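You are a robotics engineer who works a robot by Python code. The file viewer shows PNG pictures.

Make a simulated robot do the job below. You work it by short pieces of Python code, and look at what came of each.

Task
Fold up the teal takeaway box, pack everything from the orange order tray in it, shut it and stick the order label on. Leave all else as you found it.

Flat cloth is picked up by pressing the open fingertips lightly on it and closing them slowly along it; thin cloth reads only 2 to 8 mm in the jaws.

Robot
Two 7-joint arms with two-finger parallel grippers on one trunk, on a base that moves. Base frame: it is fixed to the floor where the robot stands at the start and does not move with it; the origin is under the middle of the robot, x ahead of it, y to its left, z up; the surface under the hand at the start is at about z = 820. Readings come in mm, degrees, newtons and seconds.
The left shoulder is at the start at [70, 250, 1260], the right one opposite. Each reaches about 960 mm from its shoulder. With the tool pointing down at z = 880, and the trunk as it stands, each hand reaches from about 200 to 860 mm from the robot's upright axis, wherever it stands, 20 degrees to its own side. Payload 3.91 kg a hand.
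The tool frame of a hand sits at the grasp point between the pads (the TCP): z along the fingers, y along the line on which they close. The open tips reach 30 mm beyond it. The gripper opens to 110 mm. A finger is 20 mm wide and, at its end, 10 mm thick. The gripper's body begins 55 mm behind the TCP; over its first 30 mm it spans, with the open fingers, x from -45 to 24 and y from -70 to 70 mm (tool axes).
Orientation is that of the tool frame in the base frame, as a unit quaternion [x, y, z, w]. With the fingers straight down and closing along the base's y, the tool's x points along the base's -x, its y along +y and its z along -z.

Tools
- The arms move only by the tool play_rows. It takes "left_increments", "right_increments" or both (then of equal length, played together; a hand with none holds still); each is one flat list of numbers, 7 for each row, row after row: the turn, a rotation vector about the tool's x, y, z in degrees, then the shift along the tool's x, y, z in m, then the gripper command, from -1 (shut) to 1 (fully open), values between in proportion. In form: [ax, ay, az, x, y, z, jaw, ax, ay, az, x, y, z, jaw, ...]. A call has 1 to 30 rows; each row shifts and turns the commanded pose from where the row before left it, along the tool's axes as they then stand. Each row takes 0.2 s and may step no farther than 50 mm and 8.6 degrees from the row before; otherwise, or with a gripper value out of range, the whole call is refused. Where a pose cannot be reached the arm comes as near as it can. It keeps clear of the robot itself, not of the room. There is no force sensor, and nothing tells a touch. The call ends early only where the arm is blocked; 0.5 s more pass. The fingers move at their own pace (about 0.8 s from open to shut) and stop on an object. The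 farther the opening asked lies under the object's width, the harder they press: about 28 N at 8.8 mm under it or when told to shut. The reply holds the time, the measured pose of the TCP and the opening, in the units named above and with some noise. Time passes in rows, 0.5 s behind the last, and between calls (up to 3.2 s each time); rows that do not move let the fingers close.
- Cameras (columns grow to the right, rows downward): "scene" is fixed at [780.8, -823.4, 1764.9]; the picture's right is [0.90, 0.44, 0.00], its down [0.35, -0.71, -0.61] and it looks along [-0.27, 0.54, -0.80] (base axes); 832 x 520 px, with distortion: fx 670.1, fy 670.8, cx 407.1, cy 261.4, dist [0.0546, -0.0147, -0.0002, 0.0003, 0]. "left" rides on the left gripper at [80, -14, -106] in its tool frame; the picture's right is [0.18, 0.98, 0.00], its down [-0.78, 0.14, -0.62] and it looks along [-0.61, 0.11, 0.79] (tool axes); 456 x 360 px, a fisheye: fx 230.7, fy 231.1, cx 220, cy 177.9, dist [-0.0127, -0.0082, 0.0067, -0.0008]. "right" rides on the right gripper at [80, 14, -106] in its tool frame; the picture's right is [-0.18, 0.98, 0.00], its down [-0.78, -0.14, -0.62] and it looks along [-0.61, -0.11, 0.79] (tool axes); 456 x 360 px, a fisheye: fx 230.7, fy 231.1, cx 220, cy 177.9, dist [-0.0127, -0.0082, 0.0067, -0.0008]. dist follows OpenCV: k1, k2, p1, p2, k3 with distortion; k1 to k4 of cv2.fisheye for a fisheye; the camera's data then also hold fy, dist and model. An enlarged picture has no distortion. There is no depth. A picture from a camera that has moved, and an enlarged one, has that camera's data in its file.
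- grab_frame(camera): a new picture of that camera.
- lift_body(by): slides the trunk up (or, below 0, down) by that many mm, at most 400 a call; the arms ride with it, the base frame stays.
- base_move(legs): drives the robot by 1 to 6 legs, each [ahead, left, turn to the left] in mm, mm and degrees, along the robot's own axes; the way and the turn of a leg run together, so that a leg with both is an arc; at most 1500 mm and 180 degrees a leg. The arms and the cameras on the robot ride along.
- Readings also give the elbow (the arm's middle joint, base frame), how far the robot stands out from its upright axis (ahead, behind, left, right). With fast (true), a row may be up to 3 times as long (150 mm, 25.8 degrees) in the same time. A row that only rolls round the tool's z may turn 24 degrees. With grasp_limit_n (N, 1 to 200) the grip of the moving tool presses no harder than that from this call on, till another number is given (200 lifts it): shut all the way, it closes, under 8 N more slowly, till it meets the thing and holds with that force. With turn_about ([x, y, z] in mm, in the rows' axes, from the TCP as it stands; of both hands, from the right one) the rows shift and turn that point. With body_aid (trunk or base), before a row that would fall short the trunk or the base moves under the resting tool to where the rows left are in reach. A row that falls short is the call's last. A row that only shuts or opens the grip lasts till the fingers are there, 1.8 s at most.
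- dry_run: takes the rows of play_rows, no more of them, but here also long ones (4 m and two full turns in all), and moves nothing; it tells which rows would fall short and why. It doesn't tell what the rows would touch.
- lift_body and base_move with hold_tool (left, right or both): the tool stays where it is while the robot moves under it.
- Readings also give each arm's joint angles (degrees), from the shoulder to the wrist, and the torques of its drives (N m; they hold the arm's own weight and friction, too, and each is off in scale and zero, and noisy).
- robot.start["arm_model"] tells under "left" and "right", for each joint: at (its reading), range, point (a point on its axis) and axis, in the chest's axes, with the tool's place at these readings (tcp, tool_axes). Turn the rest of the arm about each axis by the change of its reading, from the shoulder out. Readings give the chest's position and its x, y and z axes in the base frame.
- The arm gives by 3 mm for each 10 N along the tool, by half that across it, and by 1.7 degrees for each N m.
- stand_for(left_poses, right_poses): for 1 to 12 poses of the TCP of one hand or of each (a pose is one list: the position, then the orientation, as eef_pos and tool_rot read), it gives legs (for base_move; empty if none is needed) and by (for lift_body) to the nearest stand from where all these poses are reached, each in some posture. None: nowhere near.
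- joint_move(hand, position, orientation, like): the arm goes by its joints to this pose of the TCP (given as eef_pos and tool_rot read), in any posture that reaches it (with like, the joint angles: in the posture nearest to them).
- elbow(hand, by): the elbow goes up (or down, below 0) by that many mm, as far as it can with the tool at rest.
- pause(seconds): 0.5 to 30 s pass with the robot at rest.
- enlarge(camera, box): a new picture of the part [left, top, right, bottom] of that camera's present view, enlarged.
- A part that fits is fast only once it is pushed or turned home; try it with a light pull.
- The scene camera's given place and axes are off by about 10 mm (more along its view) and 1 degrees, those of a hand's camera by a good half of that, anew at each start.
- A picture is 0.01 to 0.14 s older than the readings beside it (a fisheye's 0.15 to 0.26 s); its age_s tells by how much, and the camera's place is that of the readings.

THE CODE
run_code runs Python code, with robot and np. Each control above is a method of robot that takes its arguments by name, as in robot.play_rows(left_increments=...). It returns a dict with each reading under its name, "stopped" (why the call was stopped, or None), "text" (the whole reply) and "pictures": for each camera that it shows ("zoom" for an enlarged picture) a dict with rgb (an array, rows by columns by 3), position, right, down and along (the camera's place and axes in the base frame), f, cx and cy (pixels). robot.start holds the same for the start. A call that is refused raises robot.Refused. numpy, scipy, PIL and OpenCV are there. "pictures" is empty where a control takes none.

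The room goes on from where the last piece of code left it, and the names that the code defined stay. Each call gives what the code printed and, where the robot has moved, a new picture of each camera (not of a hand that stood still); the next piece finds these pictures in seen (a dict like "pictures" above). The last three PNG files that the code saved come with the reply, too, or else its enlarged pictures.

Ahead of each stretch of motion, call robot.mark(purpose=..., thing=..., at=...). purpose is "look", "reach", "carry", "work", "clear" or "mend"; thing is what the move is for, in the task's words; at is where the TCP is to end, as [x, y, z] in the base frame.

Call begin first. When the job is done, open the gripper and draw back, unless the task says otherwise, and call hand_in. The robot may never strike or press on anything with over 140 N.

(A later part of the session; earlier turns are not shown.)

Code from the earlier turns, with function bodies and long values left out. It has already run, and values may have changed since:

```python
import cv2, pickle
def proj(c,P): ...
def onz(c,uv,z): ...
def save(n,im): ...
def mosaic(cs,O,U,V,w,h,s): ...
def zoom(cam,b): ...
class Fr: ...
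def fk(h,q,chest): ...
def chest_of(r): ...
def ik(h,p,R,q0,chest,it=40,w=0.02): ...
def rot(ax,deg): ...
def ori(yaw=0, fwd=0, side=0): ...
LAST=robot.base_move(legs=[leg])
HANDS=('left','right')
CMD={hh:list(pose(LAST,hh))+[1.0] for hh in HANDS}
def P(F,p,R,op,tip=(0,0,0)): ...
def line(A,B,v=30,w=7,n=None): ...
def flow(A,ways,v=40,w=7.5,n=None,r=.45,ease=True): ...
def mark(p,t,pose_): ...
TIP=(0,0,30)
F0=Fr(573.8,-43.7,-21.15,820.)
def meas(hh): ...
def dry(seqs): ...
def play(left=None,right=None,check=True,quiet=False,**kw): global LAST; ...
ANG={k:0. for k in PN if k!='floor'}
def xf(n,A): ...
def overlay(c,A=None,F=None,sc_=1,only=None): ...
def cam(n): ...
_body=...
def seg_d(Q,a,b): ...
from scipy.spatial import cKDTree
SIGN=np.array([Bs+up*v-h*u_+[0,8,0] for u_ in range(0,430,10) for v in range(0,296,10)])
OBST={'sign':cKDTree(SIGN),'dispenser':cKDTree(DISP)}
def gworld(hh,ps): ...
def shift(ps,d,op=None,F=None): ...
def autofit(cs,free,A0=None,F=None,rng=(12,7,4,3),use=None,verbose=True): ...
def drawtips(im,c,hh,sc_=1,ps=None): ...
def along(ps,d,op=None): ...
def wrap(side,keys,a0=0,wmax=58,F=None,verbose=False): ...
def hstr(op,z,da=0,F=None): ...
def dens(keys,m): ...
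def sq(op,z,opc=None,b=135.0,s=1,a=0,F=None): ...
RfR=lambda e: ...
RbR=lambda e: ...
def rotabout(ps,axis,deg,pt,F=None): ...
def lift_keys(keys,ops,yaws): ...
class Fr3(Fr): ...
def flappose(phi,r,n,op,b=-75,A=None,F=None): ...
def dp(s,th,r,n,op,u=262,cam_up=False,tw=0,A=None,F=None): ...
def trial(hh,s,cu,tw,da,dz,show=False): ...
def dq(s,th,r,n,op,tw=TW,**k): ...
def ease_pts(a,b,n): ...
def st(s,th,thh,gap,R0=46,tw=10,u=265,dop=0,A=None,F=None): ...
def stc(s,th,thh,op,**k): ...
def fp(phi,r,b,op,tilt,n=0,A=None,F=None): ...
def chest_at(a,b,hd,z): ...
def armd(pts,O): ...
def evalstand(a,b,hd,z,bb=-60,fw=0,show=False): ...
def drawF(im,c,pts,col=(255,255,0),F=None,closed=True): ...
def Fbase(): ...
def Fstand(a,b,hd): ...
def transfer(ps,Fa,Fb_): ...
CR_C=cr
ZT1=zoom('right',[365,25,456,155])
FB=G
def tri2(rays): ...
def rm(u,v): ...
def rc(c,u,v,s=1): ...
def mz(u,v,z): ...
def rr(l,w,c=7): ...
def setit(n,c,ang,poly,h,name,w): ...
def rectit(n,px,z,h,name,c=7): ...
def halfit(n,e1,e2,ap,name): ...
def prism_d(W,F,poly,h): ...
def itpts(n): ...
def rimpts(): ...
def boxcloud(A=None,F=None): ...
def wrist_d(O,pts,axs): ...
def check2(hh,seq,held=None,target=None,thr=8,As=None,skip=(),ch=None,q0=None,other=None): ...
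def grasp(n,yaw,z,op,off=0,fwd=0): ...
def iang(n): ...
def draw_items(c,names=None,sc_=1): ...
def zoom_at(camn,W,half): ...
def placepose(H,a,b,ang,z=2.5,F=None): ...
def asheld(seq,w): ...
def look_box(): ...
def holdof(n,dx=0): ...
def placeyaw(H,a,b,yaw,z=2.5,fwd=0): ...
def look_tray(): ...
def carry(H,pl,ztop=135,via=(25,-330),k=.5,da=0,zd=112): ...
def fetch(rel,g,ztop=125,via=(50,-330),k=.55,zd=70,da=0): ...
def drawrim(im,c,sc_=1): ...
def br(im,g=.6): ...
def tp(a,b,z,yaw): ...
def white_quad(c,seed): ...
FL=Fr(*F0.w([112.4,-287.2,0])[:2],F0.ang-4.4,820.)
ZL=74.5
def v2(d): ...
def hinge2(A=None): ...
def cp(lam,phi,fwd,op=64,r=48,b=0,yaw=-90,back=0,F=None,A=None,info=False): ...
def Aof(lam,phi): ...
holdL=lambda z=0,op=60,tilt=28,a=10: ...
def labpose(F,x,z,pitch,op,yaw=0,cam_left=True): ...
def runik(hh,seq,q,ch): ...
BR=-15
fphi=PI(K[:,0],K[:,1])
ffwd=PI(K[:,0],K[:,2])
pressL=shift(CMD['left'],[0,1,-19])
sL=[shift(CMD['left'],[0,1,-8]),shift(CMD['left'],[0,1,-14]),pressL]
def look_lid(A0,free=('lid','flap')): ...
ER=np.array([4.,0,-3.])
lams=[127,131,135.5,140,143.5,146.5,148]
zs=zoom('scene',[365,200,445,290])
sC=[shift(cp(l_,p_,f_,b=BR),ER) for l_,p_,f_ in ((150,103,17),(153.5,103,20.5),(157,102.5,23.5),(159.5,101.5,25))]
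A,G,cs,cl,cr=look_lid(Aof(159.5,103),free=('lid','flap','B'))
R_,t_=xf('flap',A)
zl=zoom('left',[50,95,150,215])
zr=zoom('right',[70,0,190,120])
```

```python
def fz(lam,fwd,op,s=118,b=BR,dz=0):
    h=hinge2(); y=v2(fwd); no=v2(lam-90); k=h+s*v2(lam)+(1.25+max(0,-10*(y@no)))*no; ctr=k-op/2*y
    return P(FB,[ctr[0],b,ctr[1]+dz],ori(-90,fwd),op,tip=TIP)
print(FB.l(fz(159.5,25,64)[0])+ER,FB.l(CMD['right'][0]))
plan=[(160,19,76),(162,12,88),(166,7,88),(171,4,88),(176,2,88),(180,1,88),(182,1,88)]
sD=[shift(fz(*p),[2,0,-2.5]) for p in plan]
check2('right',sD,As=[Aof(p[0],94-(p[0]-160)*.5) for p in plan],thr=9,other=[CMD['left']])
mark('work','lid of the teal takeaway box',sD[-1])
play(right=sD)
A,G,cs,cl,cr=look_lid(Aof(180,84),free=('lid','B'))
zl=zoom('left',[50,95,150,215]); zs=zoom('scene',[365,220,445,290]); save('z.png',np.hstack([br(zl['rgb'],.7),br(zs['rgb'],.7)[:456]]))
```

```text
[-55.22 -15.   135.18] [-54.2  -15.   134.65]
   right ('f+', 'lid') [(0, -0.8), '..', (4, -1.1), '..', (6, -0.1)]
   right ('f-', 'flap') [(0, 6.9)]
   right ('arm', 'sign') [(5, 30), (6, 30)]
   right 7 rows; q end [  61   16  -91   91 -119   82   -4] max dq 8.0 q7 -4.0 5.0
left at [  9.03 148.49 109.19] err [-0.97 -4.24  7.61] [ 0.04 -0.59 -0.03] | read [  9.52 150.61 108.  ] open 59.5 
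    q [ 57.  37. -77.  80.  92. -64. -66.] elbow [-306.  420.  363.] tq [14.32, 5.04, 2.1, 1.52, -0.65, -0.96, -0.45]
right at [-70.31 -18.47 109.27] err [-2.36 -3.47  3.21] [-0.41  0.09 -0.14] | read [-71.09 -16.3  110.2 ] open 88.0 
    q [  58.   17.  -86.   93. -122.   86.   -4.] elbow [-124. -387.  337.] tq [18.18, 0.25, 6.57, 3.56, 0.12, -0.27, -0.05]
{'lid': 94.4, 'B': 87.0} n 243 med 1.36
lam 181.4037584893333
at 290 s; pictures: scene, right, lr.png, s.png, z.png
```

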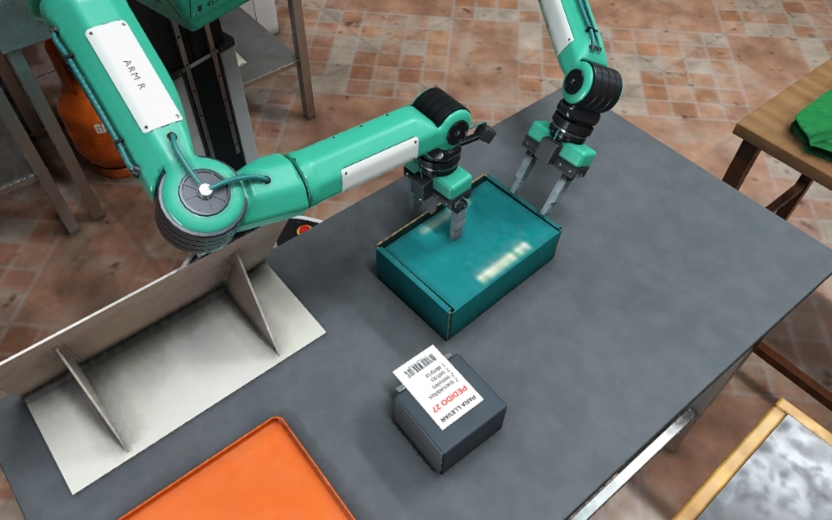

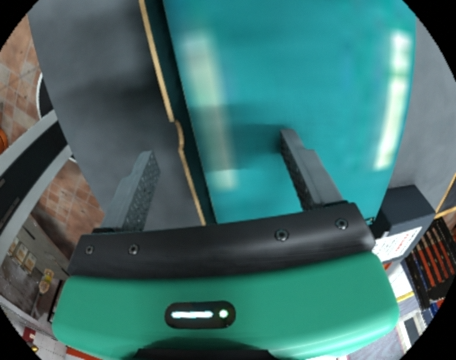

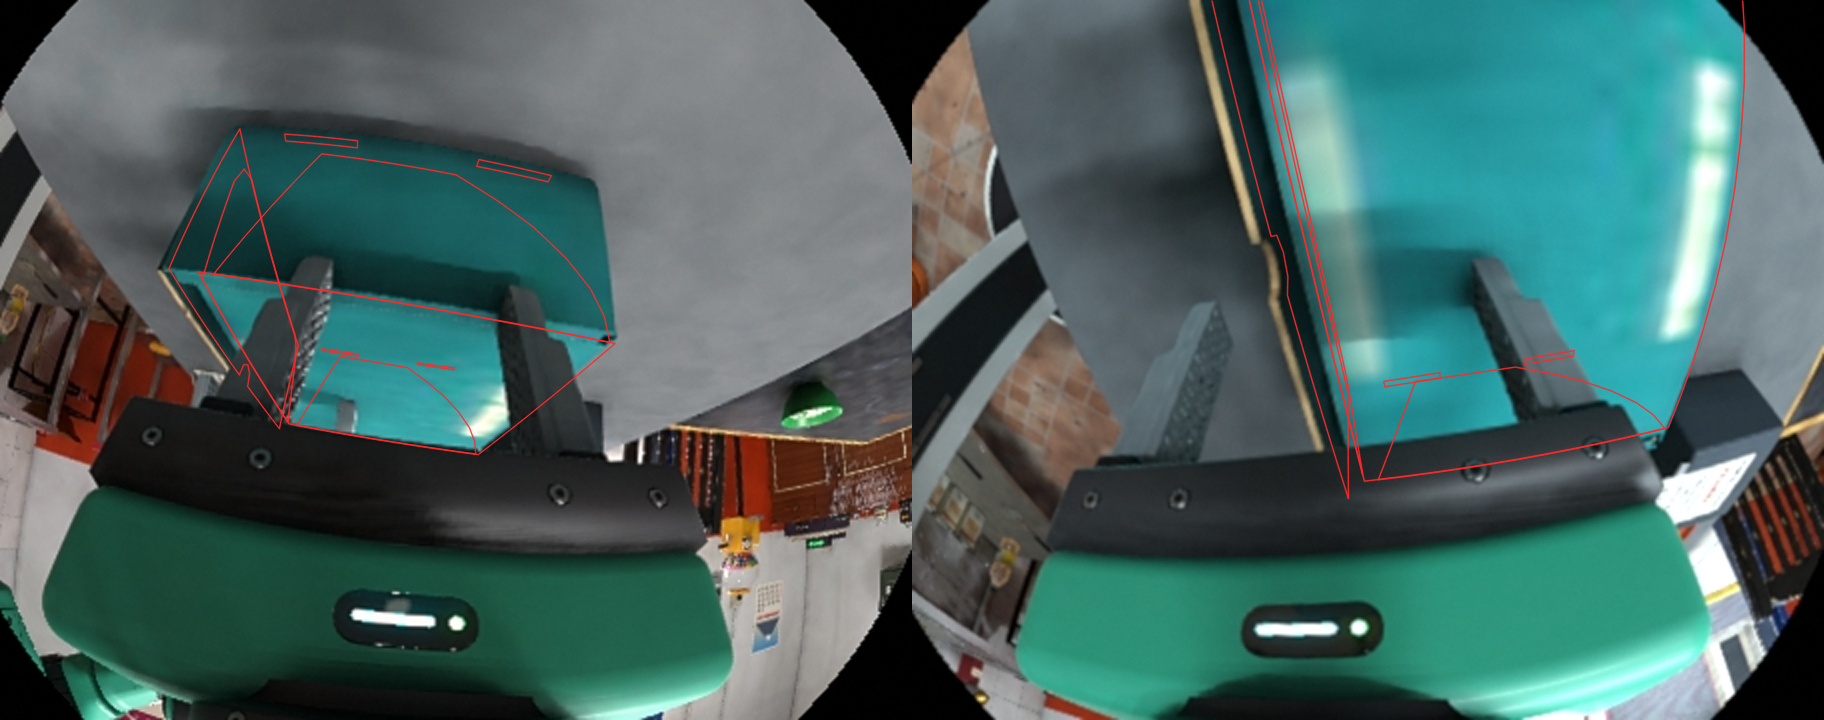

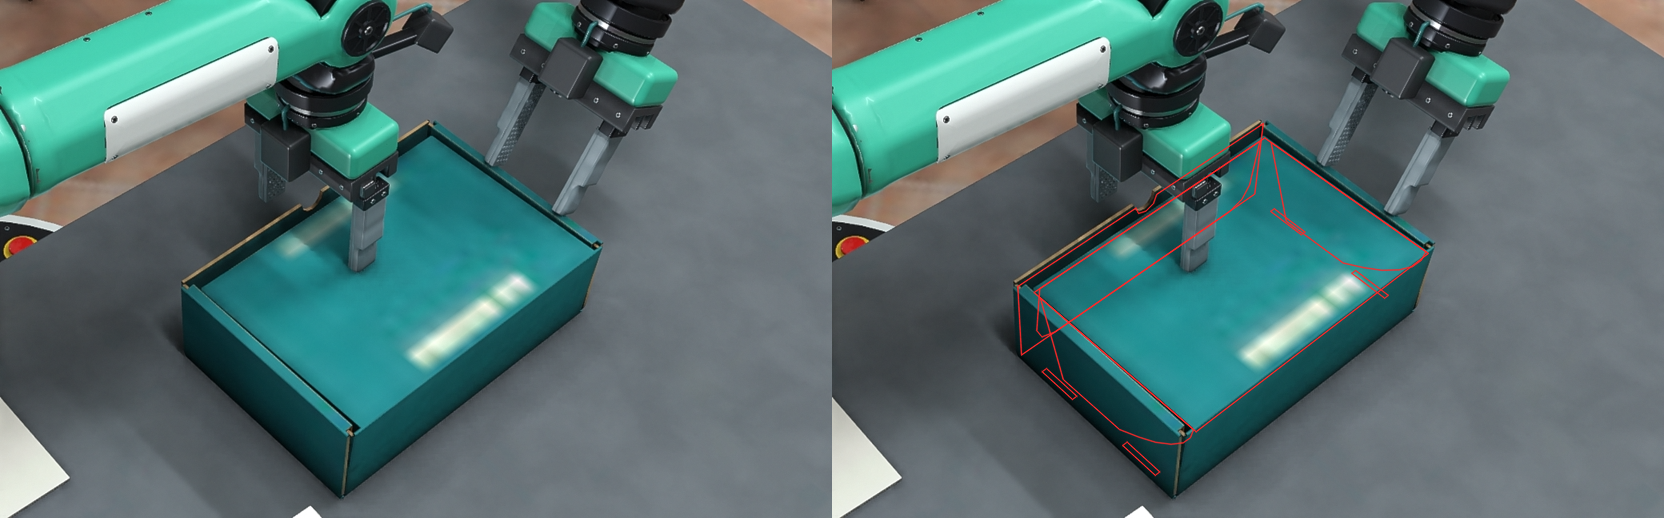

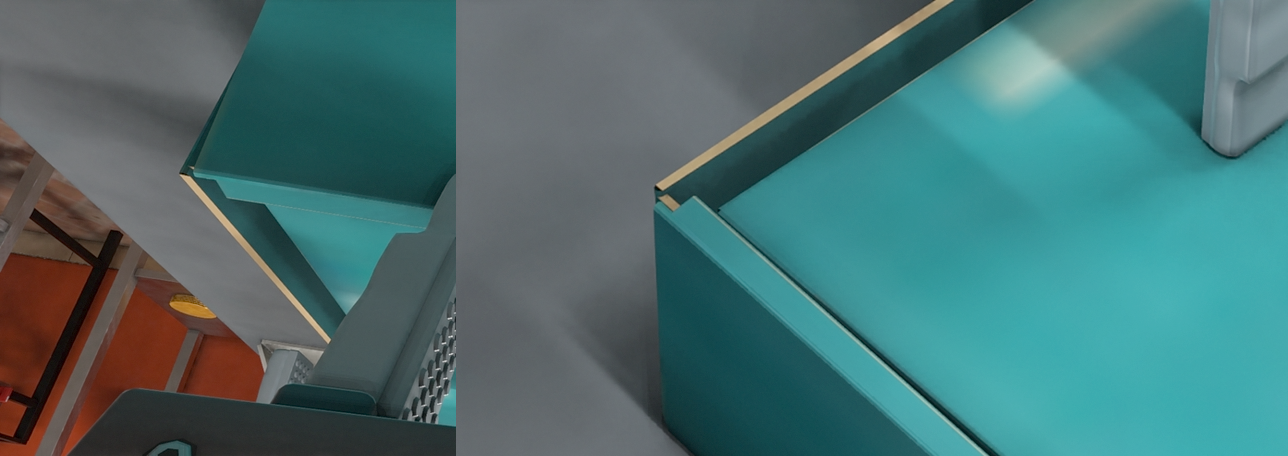

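```python
uR=shift(CMD['right'],[0,0,26]); uL=shift(CMD['left'],[0,4,26])
mark('clear','lid of the teal takeaway box',uR)
play(left=line(CMD['left'],uL,n=2),right=line(CMD['right'],uR,n=2))
A,G,cs,cl,cr=look_lid(Aof(181,84),free=('lid','B','F','x','y','t'))
zl=zoom('left',[50,85,150,205]); zs=zoom('scene',[365,220,445,290]); save('z.png',np.hstack([br(zl['rgb'],.7),br(zs['rgb'],.7)[:456]]))
```

```text
left at [  7.98 152.53 128.98] err [-2.02 -4.2   1.4 ] [-0.03 -0.09  0.09] | read [  8.99 153.84 125.6 ] open 59.6 
    q [ 58.  39. -76.  82.  92. -66. -64.] elbow [-308.  425.  371.] tq [21.31, 4.77, 8.18, 3.85, 0.36, -0.47, -0.37]
right at [-69.59 -17.83 133.18] err [-1.64 -2.83  1.12] [-0.03 -0.01 -0.08] | read [-69.84 -15.92 134.2 ] open 88.1 
    q [  60.   17.  -85.   95. -120.   88.   -3.] elbow [-115. -385.  348.] tq [21.32, -1.64, 8.66, 4.75, 0.19, -0.19, -0.16]
{'lid': 93.8, 'B': 86.0, 'F': 87.4, 'x': -1.3, 'y': -1.6, 't': 0.0} n 352 med 0.56
lam 179.82183482361674
at 291 s; pictures: scene, right, left, lr.png, s.png, z.png
```

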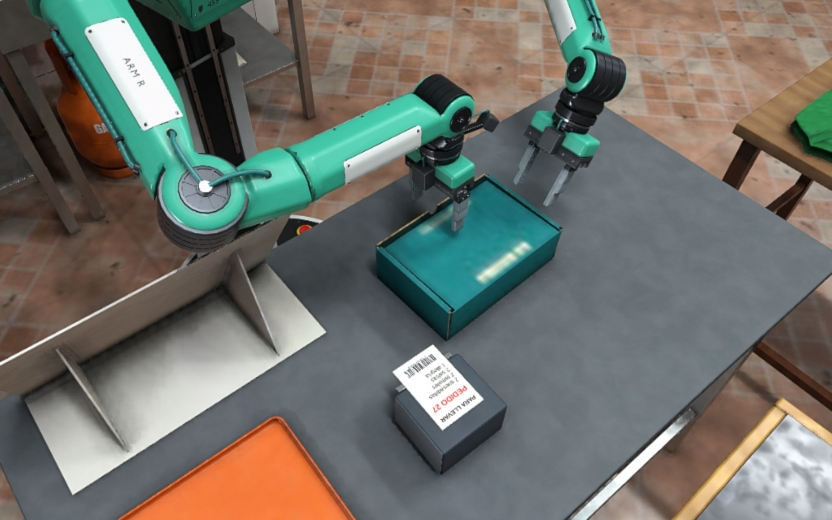

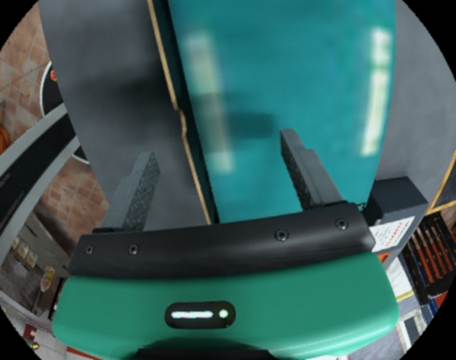

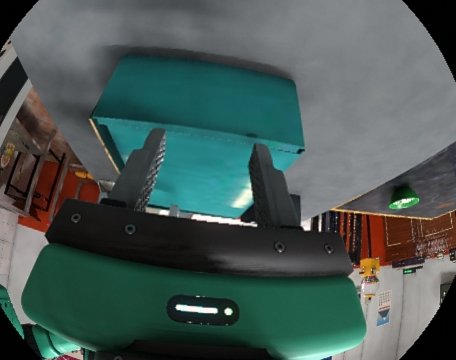

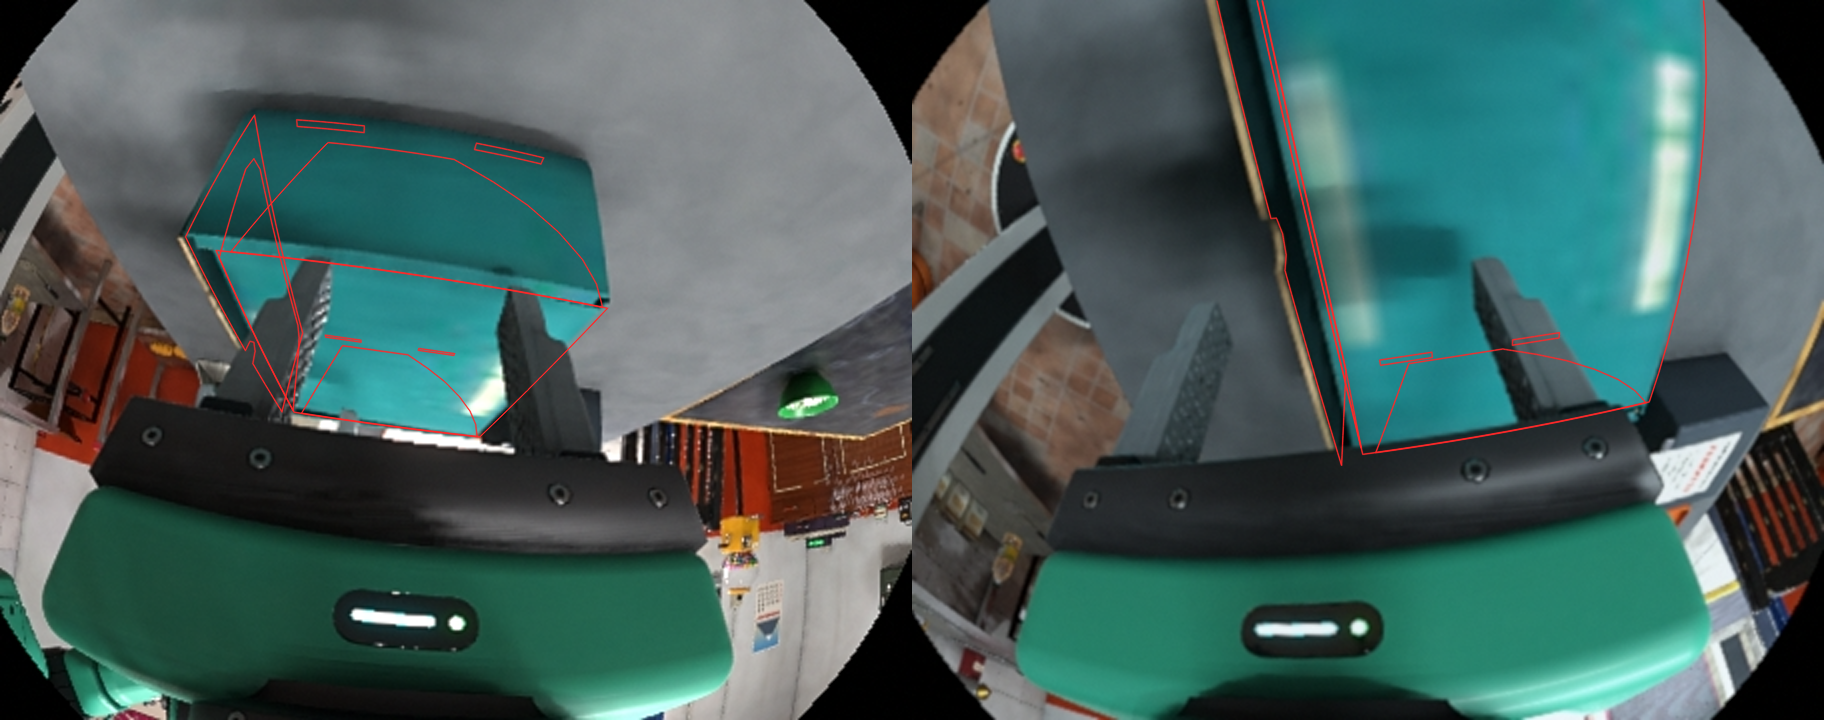

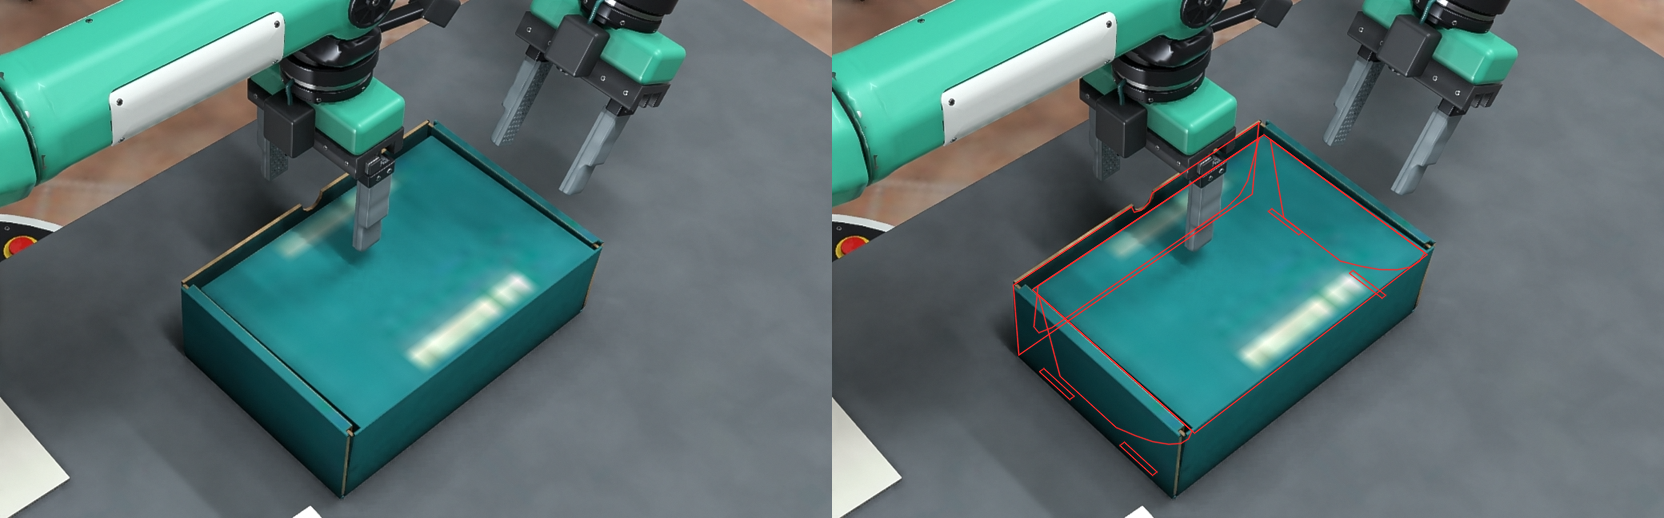

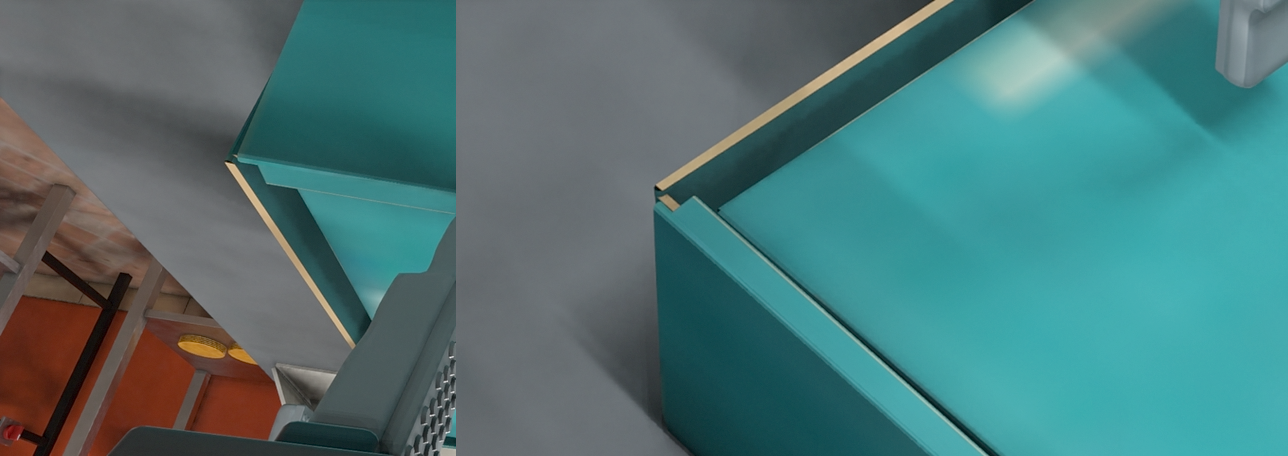

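```python
FB=G; ANG.update(A); ANG.update(lid=95.2,flap=83.)
c0=SIGN.mean(0); U_,S_,Vt=np.linalg.svd(SIGN-c0,full_matrices=False); print(S_)
ux=Vt[0]*np.sign(-(Vt[0]@F0.R[:,1])); vy=Vt[1]*np.sign(-Vt[1][2])
O=c0-ux*225-vy*150
im=mosaic([CR_C,ZT1],O,ux,vy,450,310,2.2); save('sign.png',br(im,.7))
O2=c0+vy*60-ux*10; im2=mosaic([ZT1],O2,ux,vy,180,90,6); save('sign2.png',br(im2,.55))
```

```text
[4458.49 3108.74    0.  ]
at 291 s; pictures: sign.png, sign2.png
```

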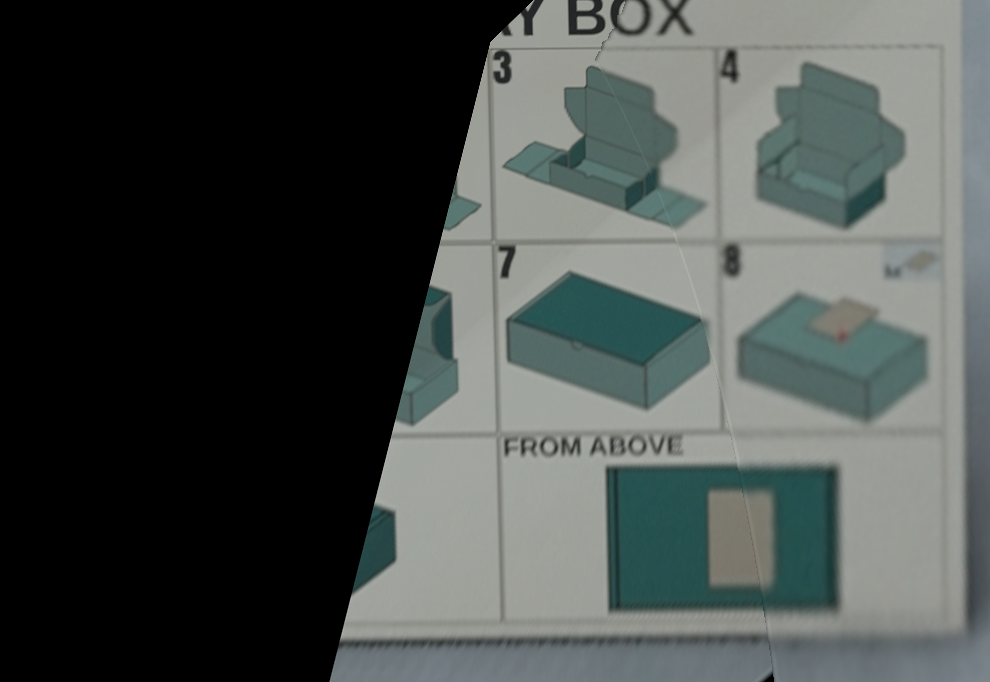

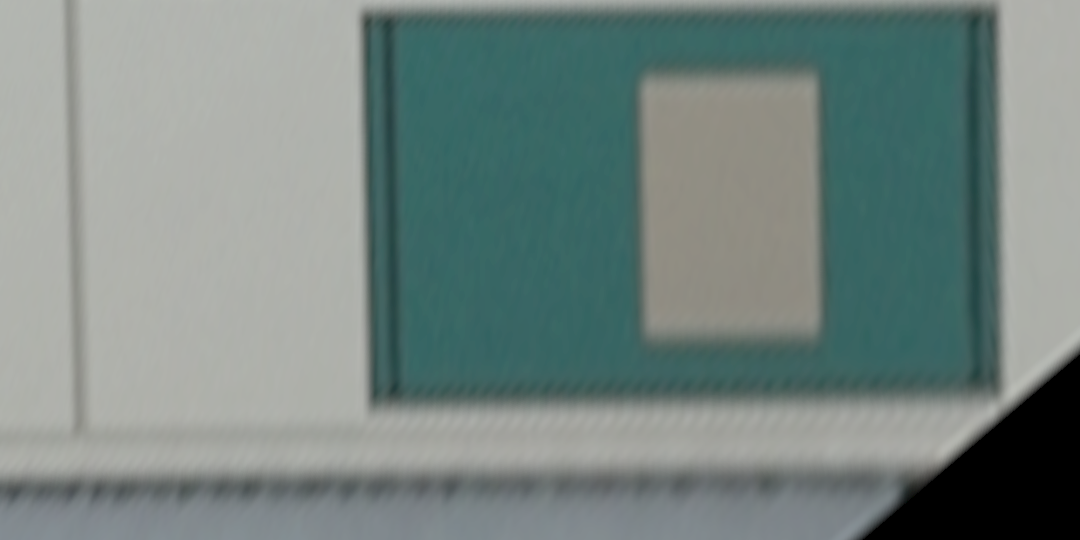

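```python
def lp(F,x,y,z,pitch,op,yaw): return P(F,[x,y,z],rot('z',yaw)@ori(-90,90-pitch),op,tip=TIP)
FLT=Fr(*FB.w([4-57,-19.5,0])[:2],FB.ang,820.)
waitR=P(FB,[135,-30,215],ori(-90,0),20,tip=TIP)
def armsep(qL,qR,ch=None):
    ch=ch or chest_of(LAST); pL,RL,a,_=fk('left',qL,ch); pR,RR,b,_=fk('right',qR,ch)
    def pts(a,p,R): return np.vstack([np.linspace(a[1],a[3],12),np.linspace(a[3],a[5],14),np.linspace(a[5],p-90*R[:,2],4)])
    return np.linalg.norm(pts(a,pL,RL)[:,None]-pts(b,pR,RR)[None],axis=2).min()-120
qRw=check2('right',flow(CMD['right'],[shift(CMD['right'],[10,0,70]),waitR]))
for pit,yaw,y in ((10,14,-14),(12,10,-16),(10,20,-10),(14,8,-18)):
    g=lp(FL,16,y,ZL,pit,24,yaw); pre=along(g,[0,0,-38])
    m1=lp(F0,45,-60,170,32,24,0); m2=shift(pre,[0,25,62],F=F0)
    s=flow(CMD['left'],[shift(CMD['left'],[0,-10,35]),m1,m2,pre],v=40,w=8)+line(pre,g,n=2)
    print(pit,yaw,y); q=check2('left',s,other=[waitR],thr=14); print('   sep',armsep(q,qRw).round())
```

```text
right ('arm', 'sign') [(0, 30)]
   right 9 rows; q end [  77   12  -83   62 -103   88  -31] max dq 7.0 q7 -31.0 -3.0
10 14 -14
   left ('body', 'sign') [(13, 4.1), '..', (14, -0.6), '..', (19, 4.8)]
   left ('arm', 'sign') [(13, 15), '..', (15, -35), '..', (18, 13)]
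   left ('arm', 'reach') [(17, -22), (18, -55), (19, -95)]
   left ('cam', 'oR') [(19, 13.9)]
   left ('arm', 'box') [(19, 16)]
   left 20 rows; q end [ 42 -22 -92  30 -42 -66  23] max dq 13.0 q7 -64.0 23.0
   sep 218.0
12 10 -16
   left ('body', 'sign') [(13, 9.6), '..', (17, -0.8), '..', (19, 4.5)]
   left ('arm', 'sign') [(13, 27), '..', (15, -31), '..', (19, 17)]
   left ('cam', 'iR') [(16, 12.6), (18, 13.9), (19, 11.8)]
   left ('cam', 'sR') [(16, 7.7), (17, 10.0), (18, 8.3), (19, 5.9)]
   left ('cam', 'oR') [(16, 7.7), (17, 10.0), (18, 7.9), (19, 5.9)]
   left ('arm', 'reach') [(19, -26)]
   left 20 rows; q end [ 43 -22 -93  36 -38 -64  20] max dq 13.0 q7 -64.0 20.0
   sep 206.0
10 20 -10
   left ('body', 'sign') [(13, -0.2), '..', (17, -0.6), '..', (19, 3.7)]
   left ('arm', 'sign') [(13, -1), '..', (14, -41), '..', (17, 20)]
   left ('arm', 'reach') [(16, -74), (17, -112), (18, -139), (19, -180)]
   left ('arm', 'box') [(18, 12), (19, -20)]
   left 20 rows; q end [ 41 -22 -90  24 -41 -70  24] max dq 14.0 q7 -64.0 24.0
   sep 210.0
14 8 -18
   left ('body', 'sign') [(13, 11.7), '..', (17, -0.6), '..', (19, 3.8)]
   left ('arm', 'sign') [(14, -6), '..', (15, -30), '..', (19, 5)]
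   left ('cam', 'iR') [(16, 13.4), (17, 11.8), (18, 10.5), (19, 9.1)]
   left ('cam', 'sR') [(16, 11.1), (17, 5.8), (18, 5.0), (19, 3.5)]
   left ('cam', 'oR') [(16, 11.1), (17, 5.8), (18, 4.5), (19, 3.1)]
   left ('cam', 'F') [(17, 13.6), (18, 13.7)]
   left ('cam', 'lid') [(19, 13.6)]
   left ('cam', 'dR') [(19, 13.5)]
   left 20 rows; q end [ 44 -21 -93  40 -36 -63  17] max dq 13.0 q7 -64.0 17.0
   sep 196.0
at 291 s; pictures: none, as the robot has not moved
```

```python
L=F0.l(OBST['sign'].data); print(len(L))
for z0,z1 in ((-1,6),(6,40),(40,80),(80,120),(120,160),(160,200),(200,260)):
    m=(L[:,2]>z0)&(L[:,2]<=z1)
    for b0,b1 in ((-345,-300),(-385,-345),(-430,-385)):
        k=m&(L[:,1]>b0)&(L[:,1]<=b1)
        if k.any(): print((z0,z1),(b0,b1),'a max',L[k,0].max().round(),end=' | ')
    print()
print(_body.min(0),_body.max(0))
for z0 in range(-200,-50,15):
    k=(_body[:,2]>=z0)&(_body[:,2]<z0+15)
    if k.any(): print(z0,_body[k].min(0)[:2],_body[k].max(0)[:2])
cs=cam('scene'); im=cv2.resize(cs['rgb'],None,fx=1.6,fy=1.6)
for u,v in (proj(cs,OBST['sign'].data)+.5)*1.6-.5: cv2.circle(im,(int(u),int(v)),1,(255,0,0),-1)
save('s.png',im)
for n,uv in dict(plateTL=(326,332),plateFL=(269,263),plateTR=(72,493),gus1=(277,354),gus2=(127,451)).items(): print(n,F0.l(onz(cs,uv,822)))
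```

```text
1290
(-1, 6) (-345, -300) a max -244.0 | (-1, 6) (-385, -345) a max -247.0 | (-1, 6) (-430, -385) a max -250.0 | 
(6, 40) (-345, -300) a max -224.0 | (6, 40) (-385, -345) a max -226.0 | (6, 40) (-430, -385) a max -229.0 | 
(40, 80) (-345, -300) a max -198.0 | (40, 80) (-385, -345) a max -200.0 | (40, 80) (-430, -385) a max -202.0 | 
(80, 120) (-345, -300) a max -172.0 | (80, 120) (-385, -345) a max -174.0 | (80, 120) (-430, -385) a max -177.0 | 
(120, 160) (-345, -300) a max -151.0 | (120, 160) (-385, -345) a max -153.0 | (120, 160) (-430, -385) a max -156.0 | 
(160, 200) (-345, -300) a max -125.0 | (160, 200) (-385, -345) a max -127.0 | (160, 200) (-430, -385) a max -130.0 | 
(200, 260) (-345, -300) a max -94.0 | (200, 260) (-385, -345) a max -96.0 | (200, 260) (-430, -385) a max -99.0 | 
[ -48.  -58. -235.] [ 48.  58. -55.]
-200 [-48. -48.] [48. 48.]
-185 [-48. -48.] [48. 48.]
-170 [-48. -48.] [48. 48.]
-155 [-40. -40.] [40. 40.]
-140 [-40. -40.] [40. 40.]
-125 [-48. -58.] [40. 58.]
-110 [-48. -58.] [24. 58.]
-95 [-48. -58.] [24. 58.]
-80 [-48. -58.] [24. 58.]
-65 [-48. -58.] [24. 58.]
plateTL [ -48.96 -328.6     2.  ]
plateFL [-230.69 -313.88    2.  ]
plateTR [ -76.13 -746.47    2.  ]
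gus1 [ -68.56 -412.28    2.  ]
gus2 [ -80.73 -663.58    2.  ]
at 291 s; pictures: s.png
```

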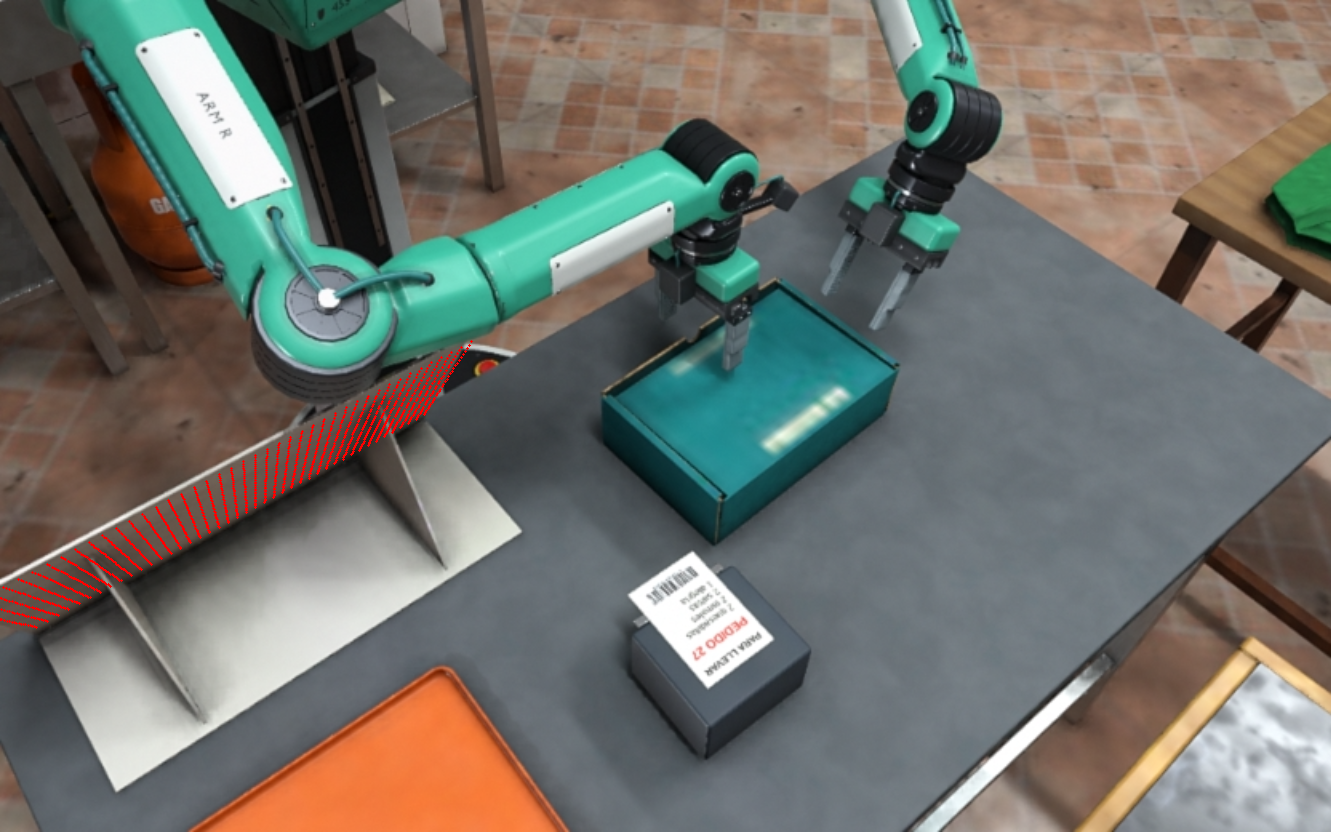

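```python
_body_full=_body.copy(); _body=_body_full[_body_full[:,2]>=-150]
def lp(F,x,y,z,pitch,op,yaw,cl=True): return P(F,[x,y,z],rot('z',yaw)@ori(-90 if cl else 90,90-pitch),op,tip=TIP)
BXC=np.vstack([boxcloud(),FB.w(np.vstack([np.c_[np.linspace(-88,90,30),np.full(30,s_*134.),np.full(30,z_)] for s_ in (1,-1) for z_ in (20,50,83)])),FB.w(np.c_[np.mgrid[-80:90:10,-130:131:10].reshape(2,-1).T,np.full(17*27,83.)])])
BXT=cKDTree(BXC)
def clear_all(hh,ps,q,ch):
    q,ep,er,pts=ik(hh,ps[0],ps[1],q,ch,it=40,w=0.004); _,_,pts,axs=fk(hh,q,ch); W=np.vstack(list(gworld(hh,ps).values())); o={}
    for n,O,T in (('sign',SIGN,OBST['sign']),('box',BXC,BXT)):
        o[n]=min(seg_d(O,pts[3],pts[5]).min()-50,wrist_d(O,pts,axs),seg_d(O,pts[5],ps[0]-112*ps[1][:,2]).min()-45,T.query(W)[0].min()-2)
    return q,ep+5*er,o
ch=chest_of(LAST); res=[]
for cl_,q0 in ((True,[45,-10,-93,55,-35,-64,15]),(False,[45,-10,-93,55,-35,-64,-165]),(False,[45,-10,-93,55,145,64,15])):
    for pit in (14,18,22,26):
        for yaw in (-5,-12,-20,-28):
            best=None
            for y in (-16,0,16):
                g=lp(FL,16,y,ZL,pit,24,yaw,cl_); q,e,o=clear_all('left',g,np.array(q0,float),ch); q2,e2,o2=clear_all('left',along(g,[0,0,-24]),q,ch)
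                m=min(*o.values(),*o2.values())-max(e,e2)
                if best is None or m>best[0]: best=(m,y,np.round(q).astype(int).tolist(),{k:round(min(o[k],o2[k])) for k in o},round(e))
            if best[0]>8: print(cl_,pit,yaw,best[1:])
```

```text
True 26 -5 (16, [48, -7, -90, 61, -18, -53, -1], {'sign': 43, 'box': 16}, 0)
True 26 -12 (-16, [49, -9, -92, 59, -17, -46, -2], {'sign': 37, 'box': 16}, 0)
True 26 -20 (-16, [52, -6, -95, 61, -14, -38, -3], {'sign': 65, 'box': 16}, 0)
False 22 -5 (0, [51, -10, -98, 57, -20, -54, -171], {'sign': 18, 'box': 18}, 0)
False 22 -12 (-16, [53, -9, -101, 58, -20, -48, -171], {'sign': 27, 'box': 15}, 0)
False 26 -5 (0, [56, -10, -103, 58, -10, -55, -171], {'sign': 17, 'box': 30}, 0)
False 26 -12 (-16, [57, -10, -106, 59, -10, -48, -171], {'sign': 25, 'box': 28}, 0)
False 26 -20 (-16, [60, -7, -108, 61, -11, -40, -171], {'sign': 48, 'box': 17}, 0)
False 22 -5 (0, [47, -10, -91, 57, 155, 52, 3], {'sign': 25, 'box': 17}, 0)
False 22 -12 (-16, [48, -9, -93, 58, 156, 46, 3], {'sign': 35, 'box': 13}, 0)
False 26 -5 (0, [47, -9, -89, 58, 161, 52, -2], {'sign': 30, 'box': 29}, 0)
False 26 -12 (-16, [49, -9, -91, 59, 163, 46, -4], {'sign': 39, 'box': 25}, 0)
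False 26 -20 (-16, [48, -6, -88, 61, 163, 37, -11], {'sign': 48, 'box': 15}, 7)
at 291 s; pictures: none, as the robot has not moved
```

```python
for hh in HANDS:
    p,R=meas(hh); CMD[hh][0][:2]=p[:2]; CMD[hh][0][2]=p[2]+.5
gl=lp(FL,14.5,-16,ZL,25.5,30,-16)
prel=lp(FL,-16,-7,ZL+7,25.5,30,-16)
m1=lp(F0,55,-70,150,42,30,-25); m2=shift(prel,[0,30,50],F=F0)
sL=flow(CMD['left'],[shift(CMD['left'],[0,-5,30]),m1,m2,prel],v=40,w=8)
sR=flow(CMD['right'],[shift(CMD['right'],[10,0,70]),waitR],v=40)
sL=[CMD['left']]*2+sL; sRf=sR+[sR[-1]]*(len(sL)-len(sR))
q=check2('left',sL+[gl],other=sRf,thr=18); qR=check2('right',sRf,other=sL,thr=18)
qa=np.array(LAST['left_joint angles']); qb=np.array(LAST['right_joint angles']); o_=[]
for a_,b_ in zip(sL,sRf):
    qa=ik('left',a_[0],a_[1],qa,ch,w=.004)[0]; qb=ik('right',b_[0],b_[1],qb,ch,w=.004)[0]; c_=clear_all('left',a_,qa,ch)[2]; o_.append((round(armsep(qa,qb)),round(c_['sign']),round(c_['box'])))
print(o_); print(dry({'left':sL+[gl],'right':sRf+[sRf[-1]]}))
```

```text
left ('arm', 'box') [(17, 22), (18, 18)]
   left ('f+', 'dispenser') [(18, 14.7)]
   left ('cam', 'lid') [(18, 17.7)]
   left ('cam', 'dR') [(18, 18.0)]
   left ('cam', 'iR') [(18, 16.0)]
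   left ('cam', 'sR') [(18, 15.8)]
   left ('cam', 'oR') [(18, 16.1)]
   left 19 rows; q end [ 42  -7 -80  60 -22 -40 -15] max dq 12.0 q7 -64.0 -15.0
   right 18 rows; q end [  79   12  -87   62 -100   86  -31] max dq 7.0 q7 -31.0 -3.0
[(108, 413, 17), (112, 413, 17), (111, 409, 28), (92, 397, 40), (76, 374, 38), (71, 352, 37), (78, 331, 37), (88, 310, 38), (93, 287, 40), (87, 259, 42), (82, 225, 42), (83, 192, 39), (89, 159, 35), (101, 125, 31), (118, 89, 36), (145, 61, 23), (168, 52, 21), (179, 49, 21)]
True
at 291 s; pictures: scene
```

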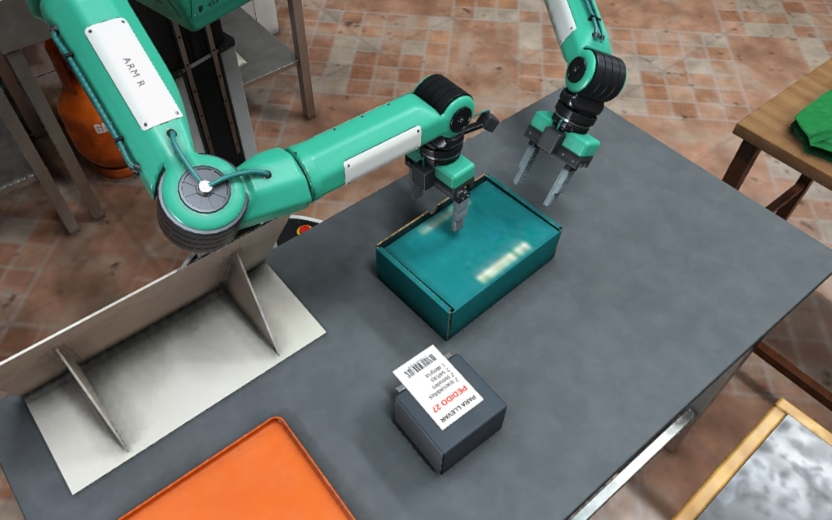

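```python
mark('reach','order label',gl)
play(left=sL,right=sRf)
def lab_poly(F=None,z=ZL): 
    F=F or FL; return F.w(np.array([[0,38,z],[0,-38,z],[113.5,-38,z],[113.5,38,z]]))
def drawW(im,c,W,sc_=1,col=(255,0,0)):
    W=np.vstack([np.linspace(W[i],W[(i+1)%len(W)],10) for i in range(len(W))])
    cv2.polylines(im,[(((proj(c,W)+.5)*sc_-.5)*16).astype(np.int32)],True,col,1,cv2.LINE_AA,4); return im
up2=lambda im,k=2: cv2.resize(im,None,fx=k,fy=k,interpolation=cv2.INTER_CUBIC)
zl=zoom('left',[110,20,290,200]); save('z.png',drawtips(drawW(up2(zl['rgb']),zl,lab_poly(),2),zl,'left',2))
zs=zoom('scene',[340,290,530,440]); save('s.png',drawW(zs['rgb'].copy(),zs,lab_poly()))
```

```text
left at [  64.51 -217.55   92.82] err [ 1.85  3.77 -1.6 ] [-0.02  0.06 -0.18] | read [  63.3  -215.84   91.6 ] open 30.5 
    q [ 40.  -2. -81.  71. -22. -44. -16.] elbow [-282.  158.  238.] tq [17.5, -7.87, 5.0, 7.69, -0.52, -0.28, -0.41]
right at [135.43 -31.52 242.06] err [ 0.43 -1.52 -2.94] [-0.19  0.28 -0.18] | read [135.57 -29.77 243.2 ] open 20.1 
    q [  74.   11.  -77.   63. -109.   91.  -31.] elbow [ -79. -336.  436.] tq [27.31, -0.68, 8.13, 3.44, 0.19, -0.2, -0.13]
at 296 s; pictures: scene, right, left, z.png, s.png
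```

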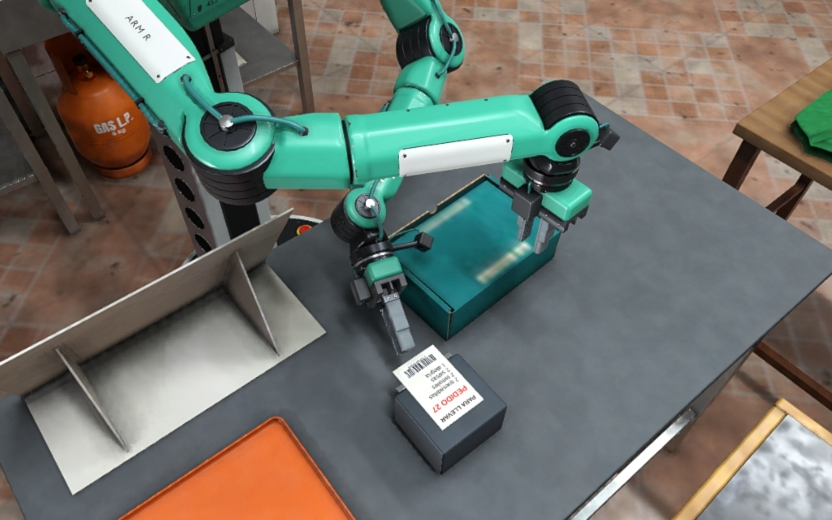

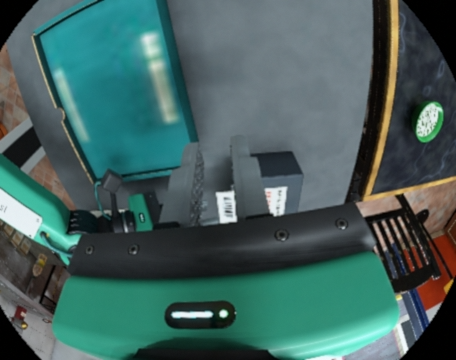

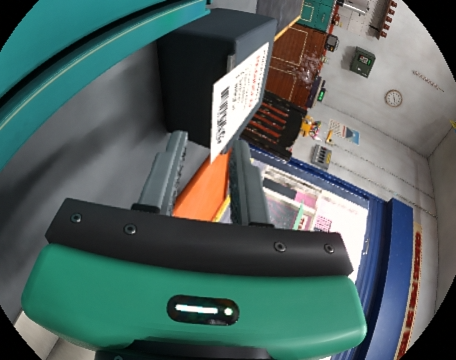

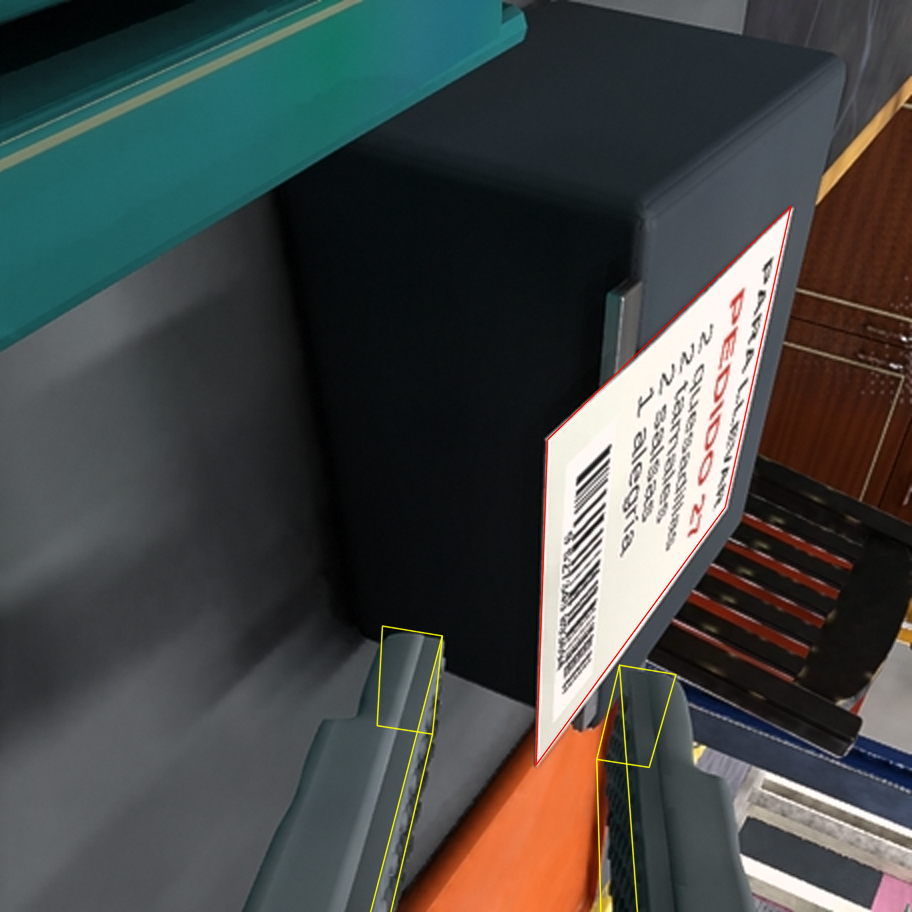

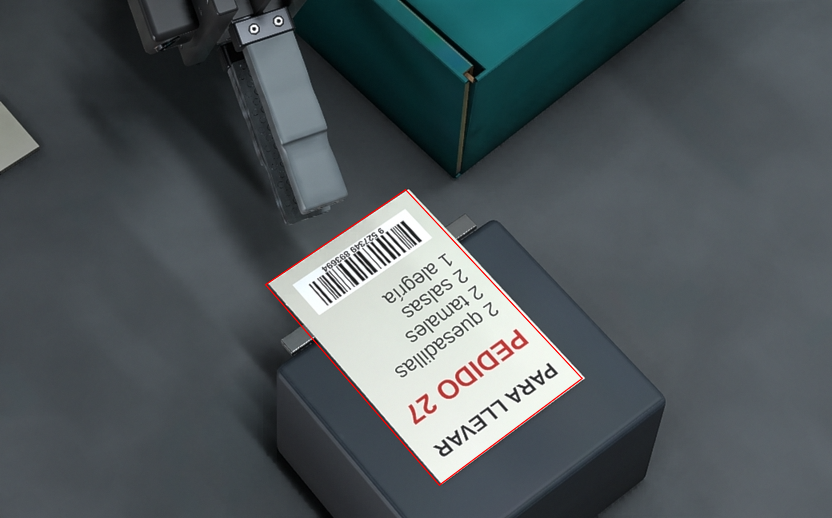

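```python
EL=np.array([-1.5,-3,1.6])
g2=shift(gl,EL); print(clear_all('left',gl,np.array(LAST['left_joint angles']),ch))
mark('reach','order label',g2)
play(left=flow(CMD['left'],[g2],v=16,n=3)+[shift(g2,[0,0,0],0)])
def look_lab(F=None,z=ZL):
    zl=zoom('left',[110,20,290,200]); save('z.png',drawtips(drawW(up2(zl['rgb']),zl,lab_poly(F,z),2),zl,'left',2))
    zs=zoom('scene',[340,290,530,440]); save('s.png',drawW(zs['rgb'].copy(),zs,lab_poly(F,z))); return zl,zs
zl,zs=look_lab()
```

```text
(array([ 42.34,  -7.34, -80.17,  60.21, -21.35, -39.78, -14.97]), np.float64(1.066716811307471e-10), {'sign': np.float64(56.945807182057166), 'box': np.float64(14.828700655823262)})
left at [  92.22 -234.38   95.53] err [1.25 1.01 6.51] [-1.45  0.1  -1.11] | read [  91.31 -232.49   94.2 ] open 2.0 
    q [ 41.  -6. -79.  62. -24. -40. -13.] elbow [-274.  131.  248.] tq [10.39, -5.9, -0.01, 3.52, 0.82, -0.35, -0.95]
right at [136.28 -30.85 242.61] err [ 1.28 -0.85 -2.39] [-0.24  0.24 -0.16] | read [133.95 -29.77 243.2 ] open 20.1 
    q [  74.   11.  -77.   63. -109.   91.  -31.] elbow [ -79. -336.  436.] tq [26.89, -1.26, 8.22, 3.26, 0.24, -0.22, -0.16]
at 298 s; pictures: scene, left, z.png, s.png
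```

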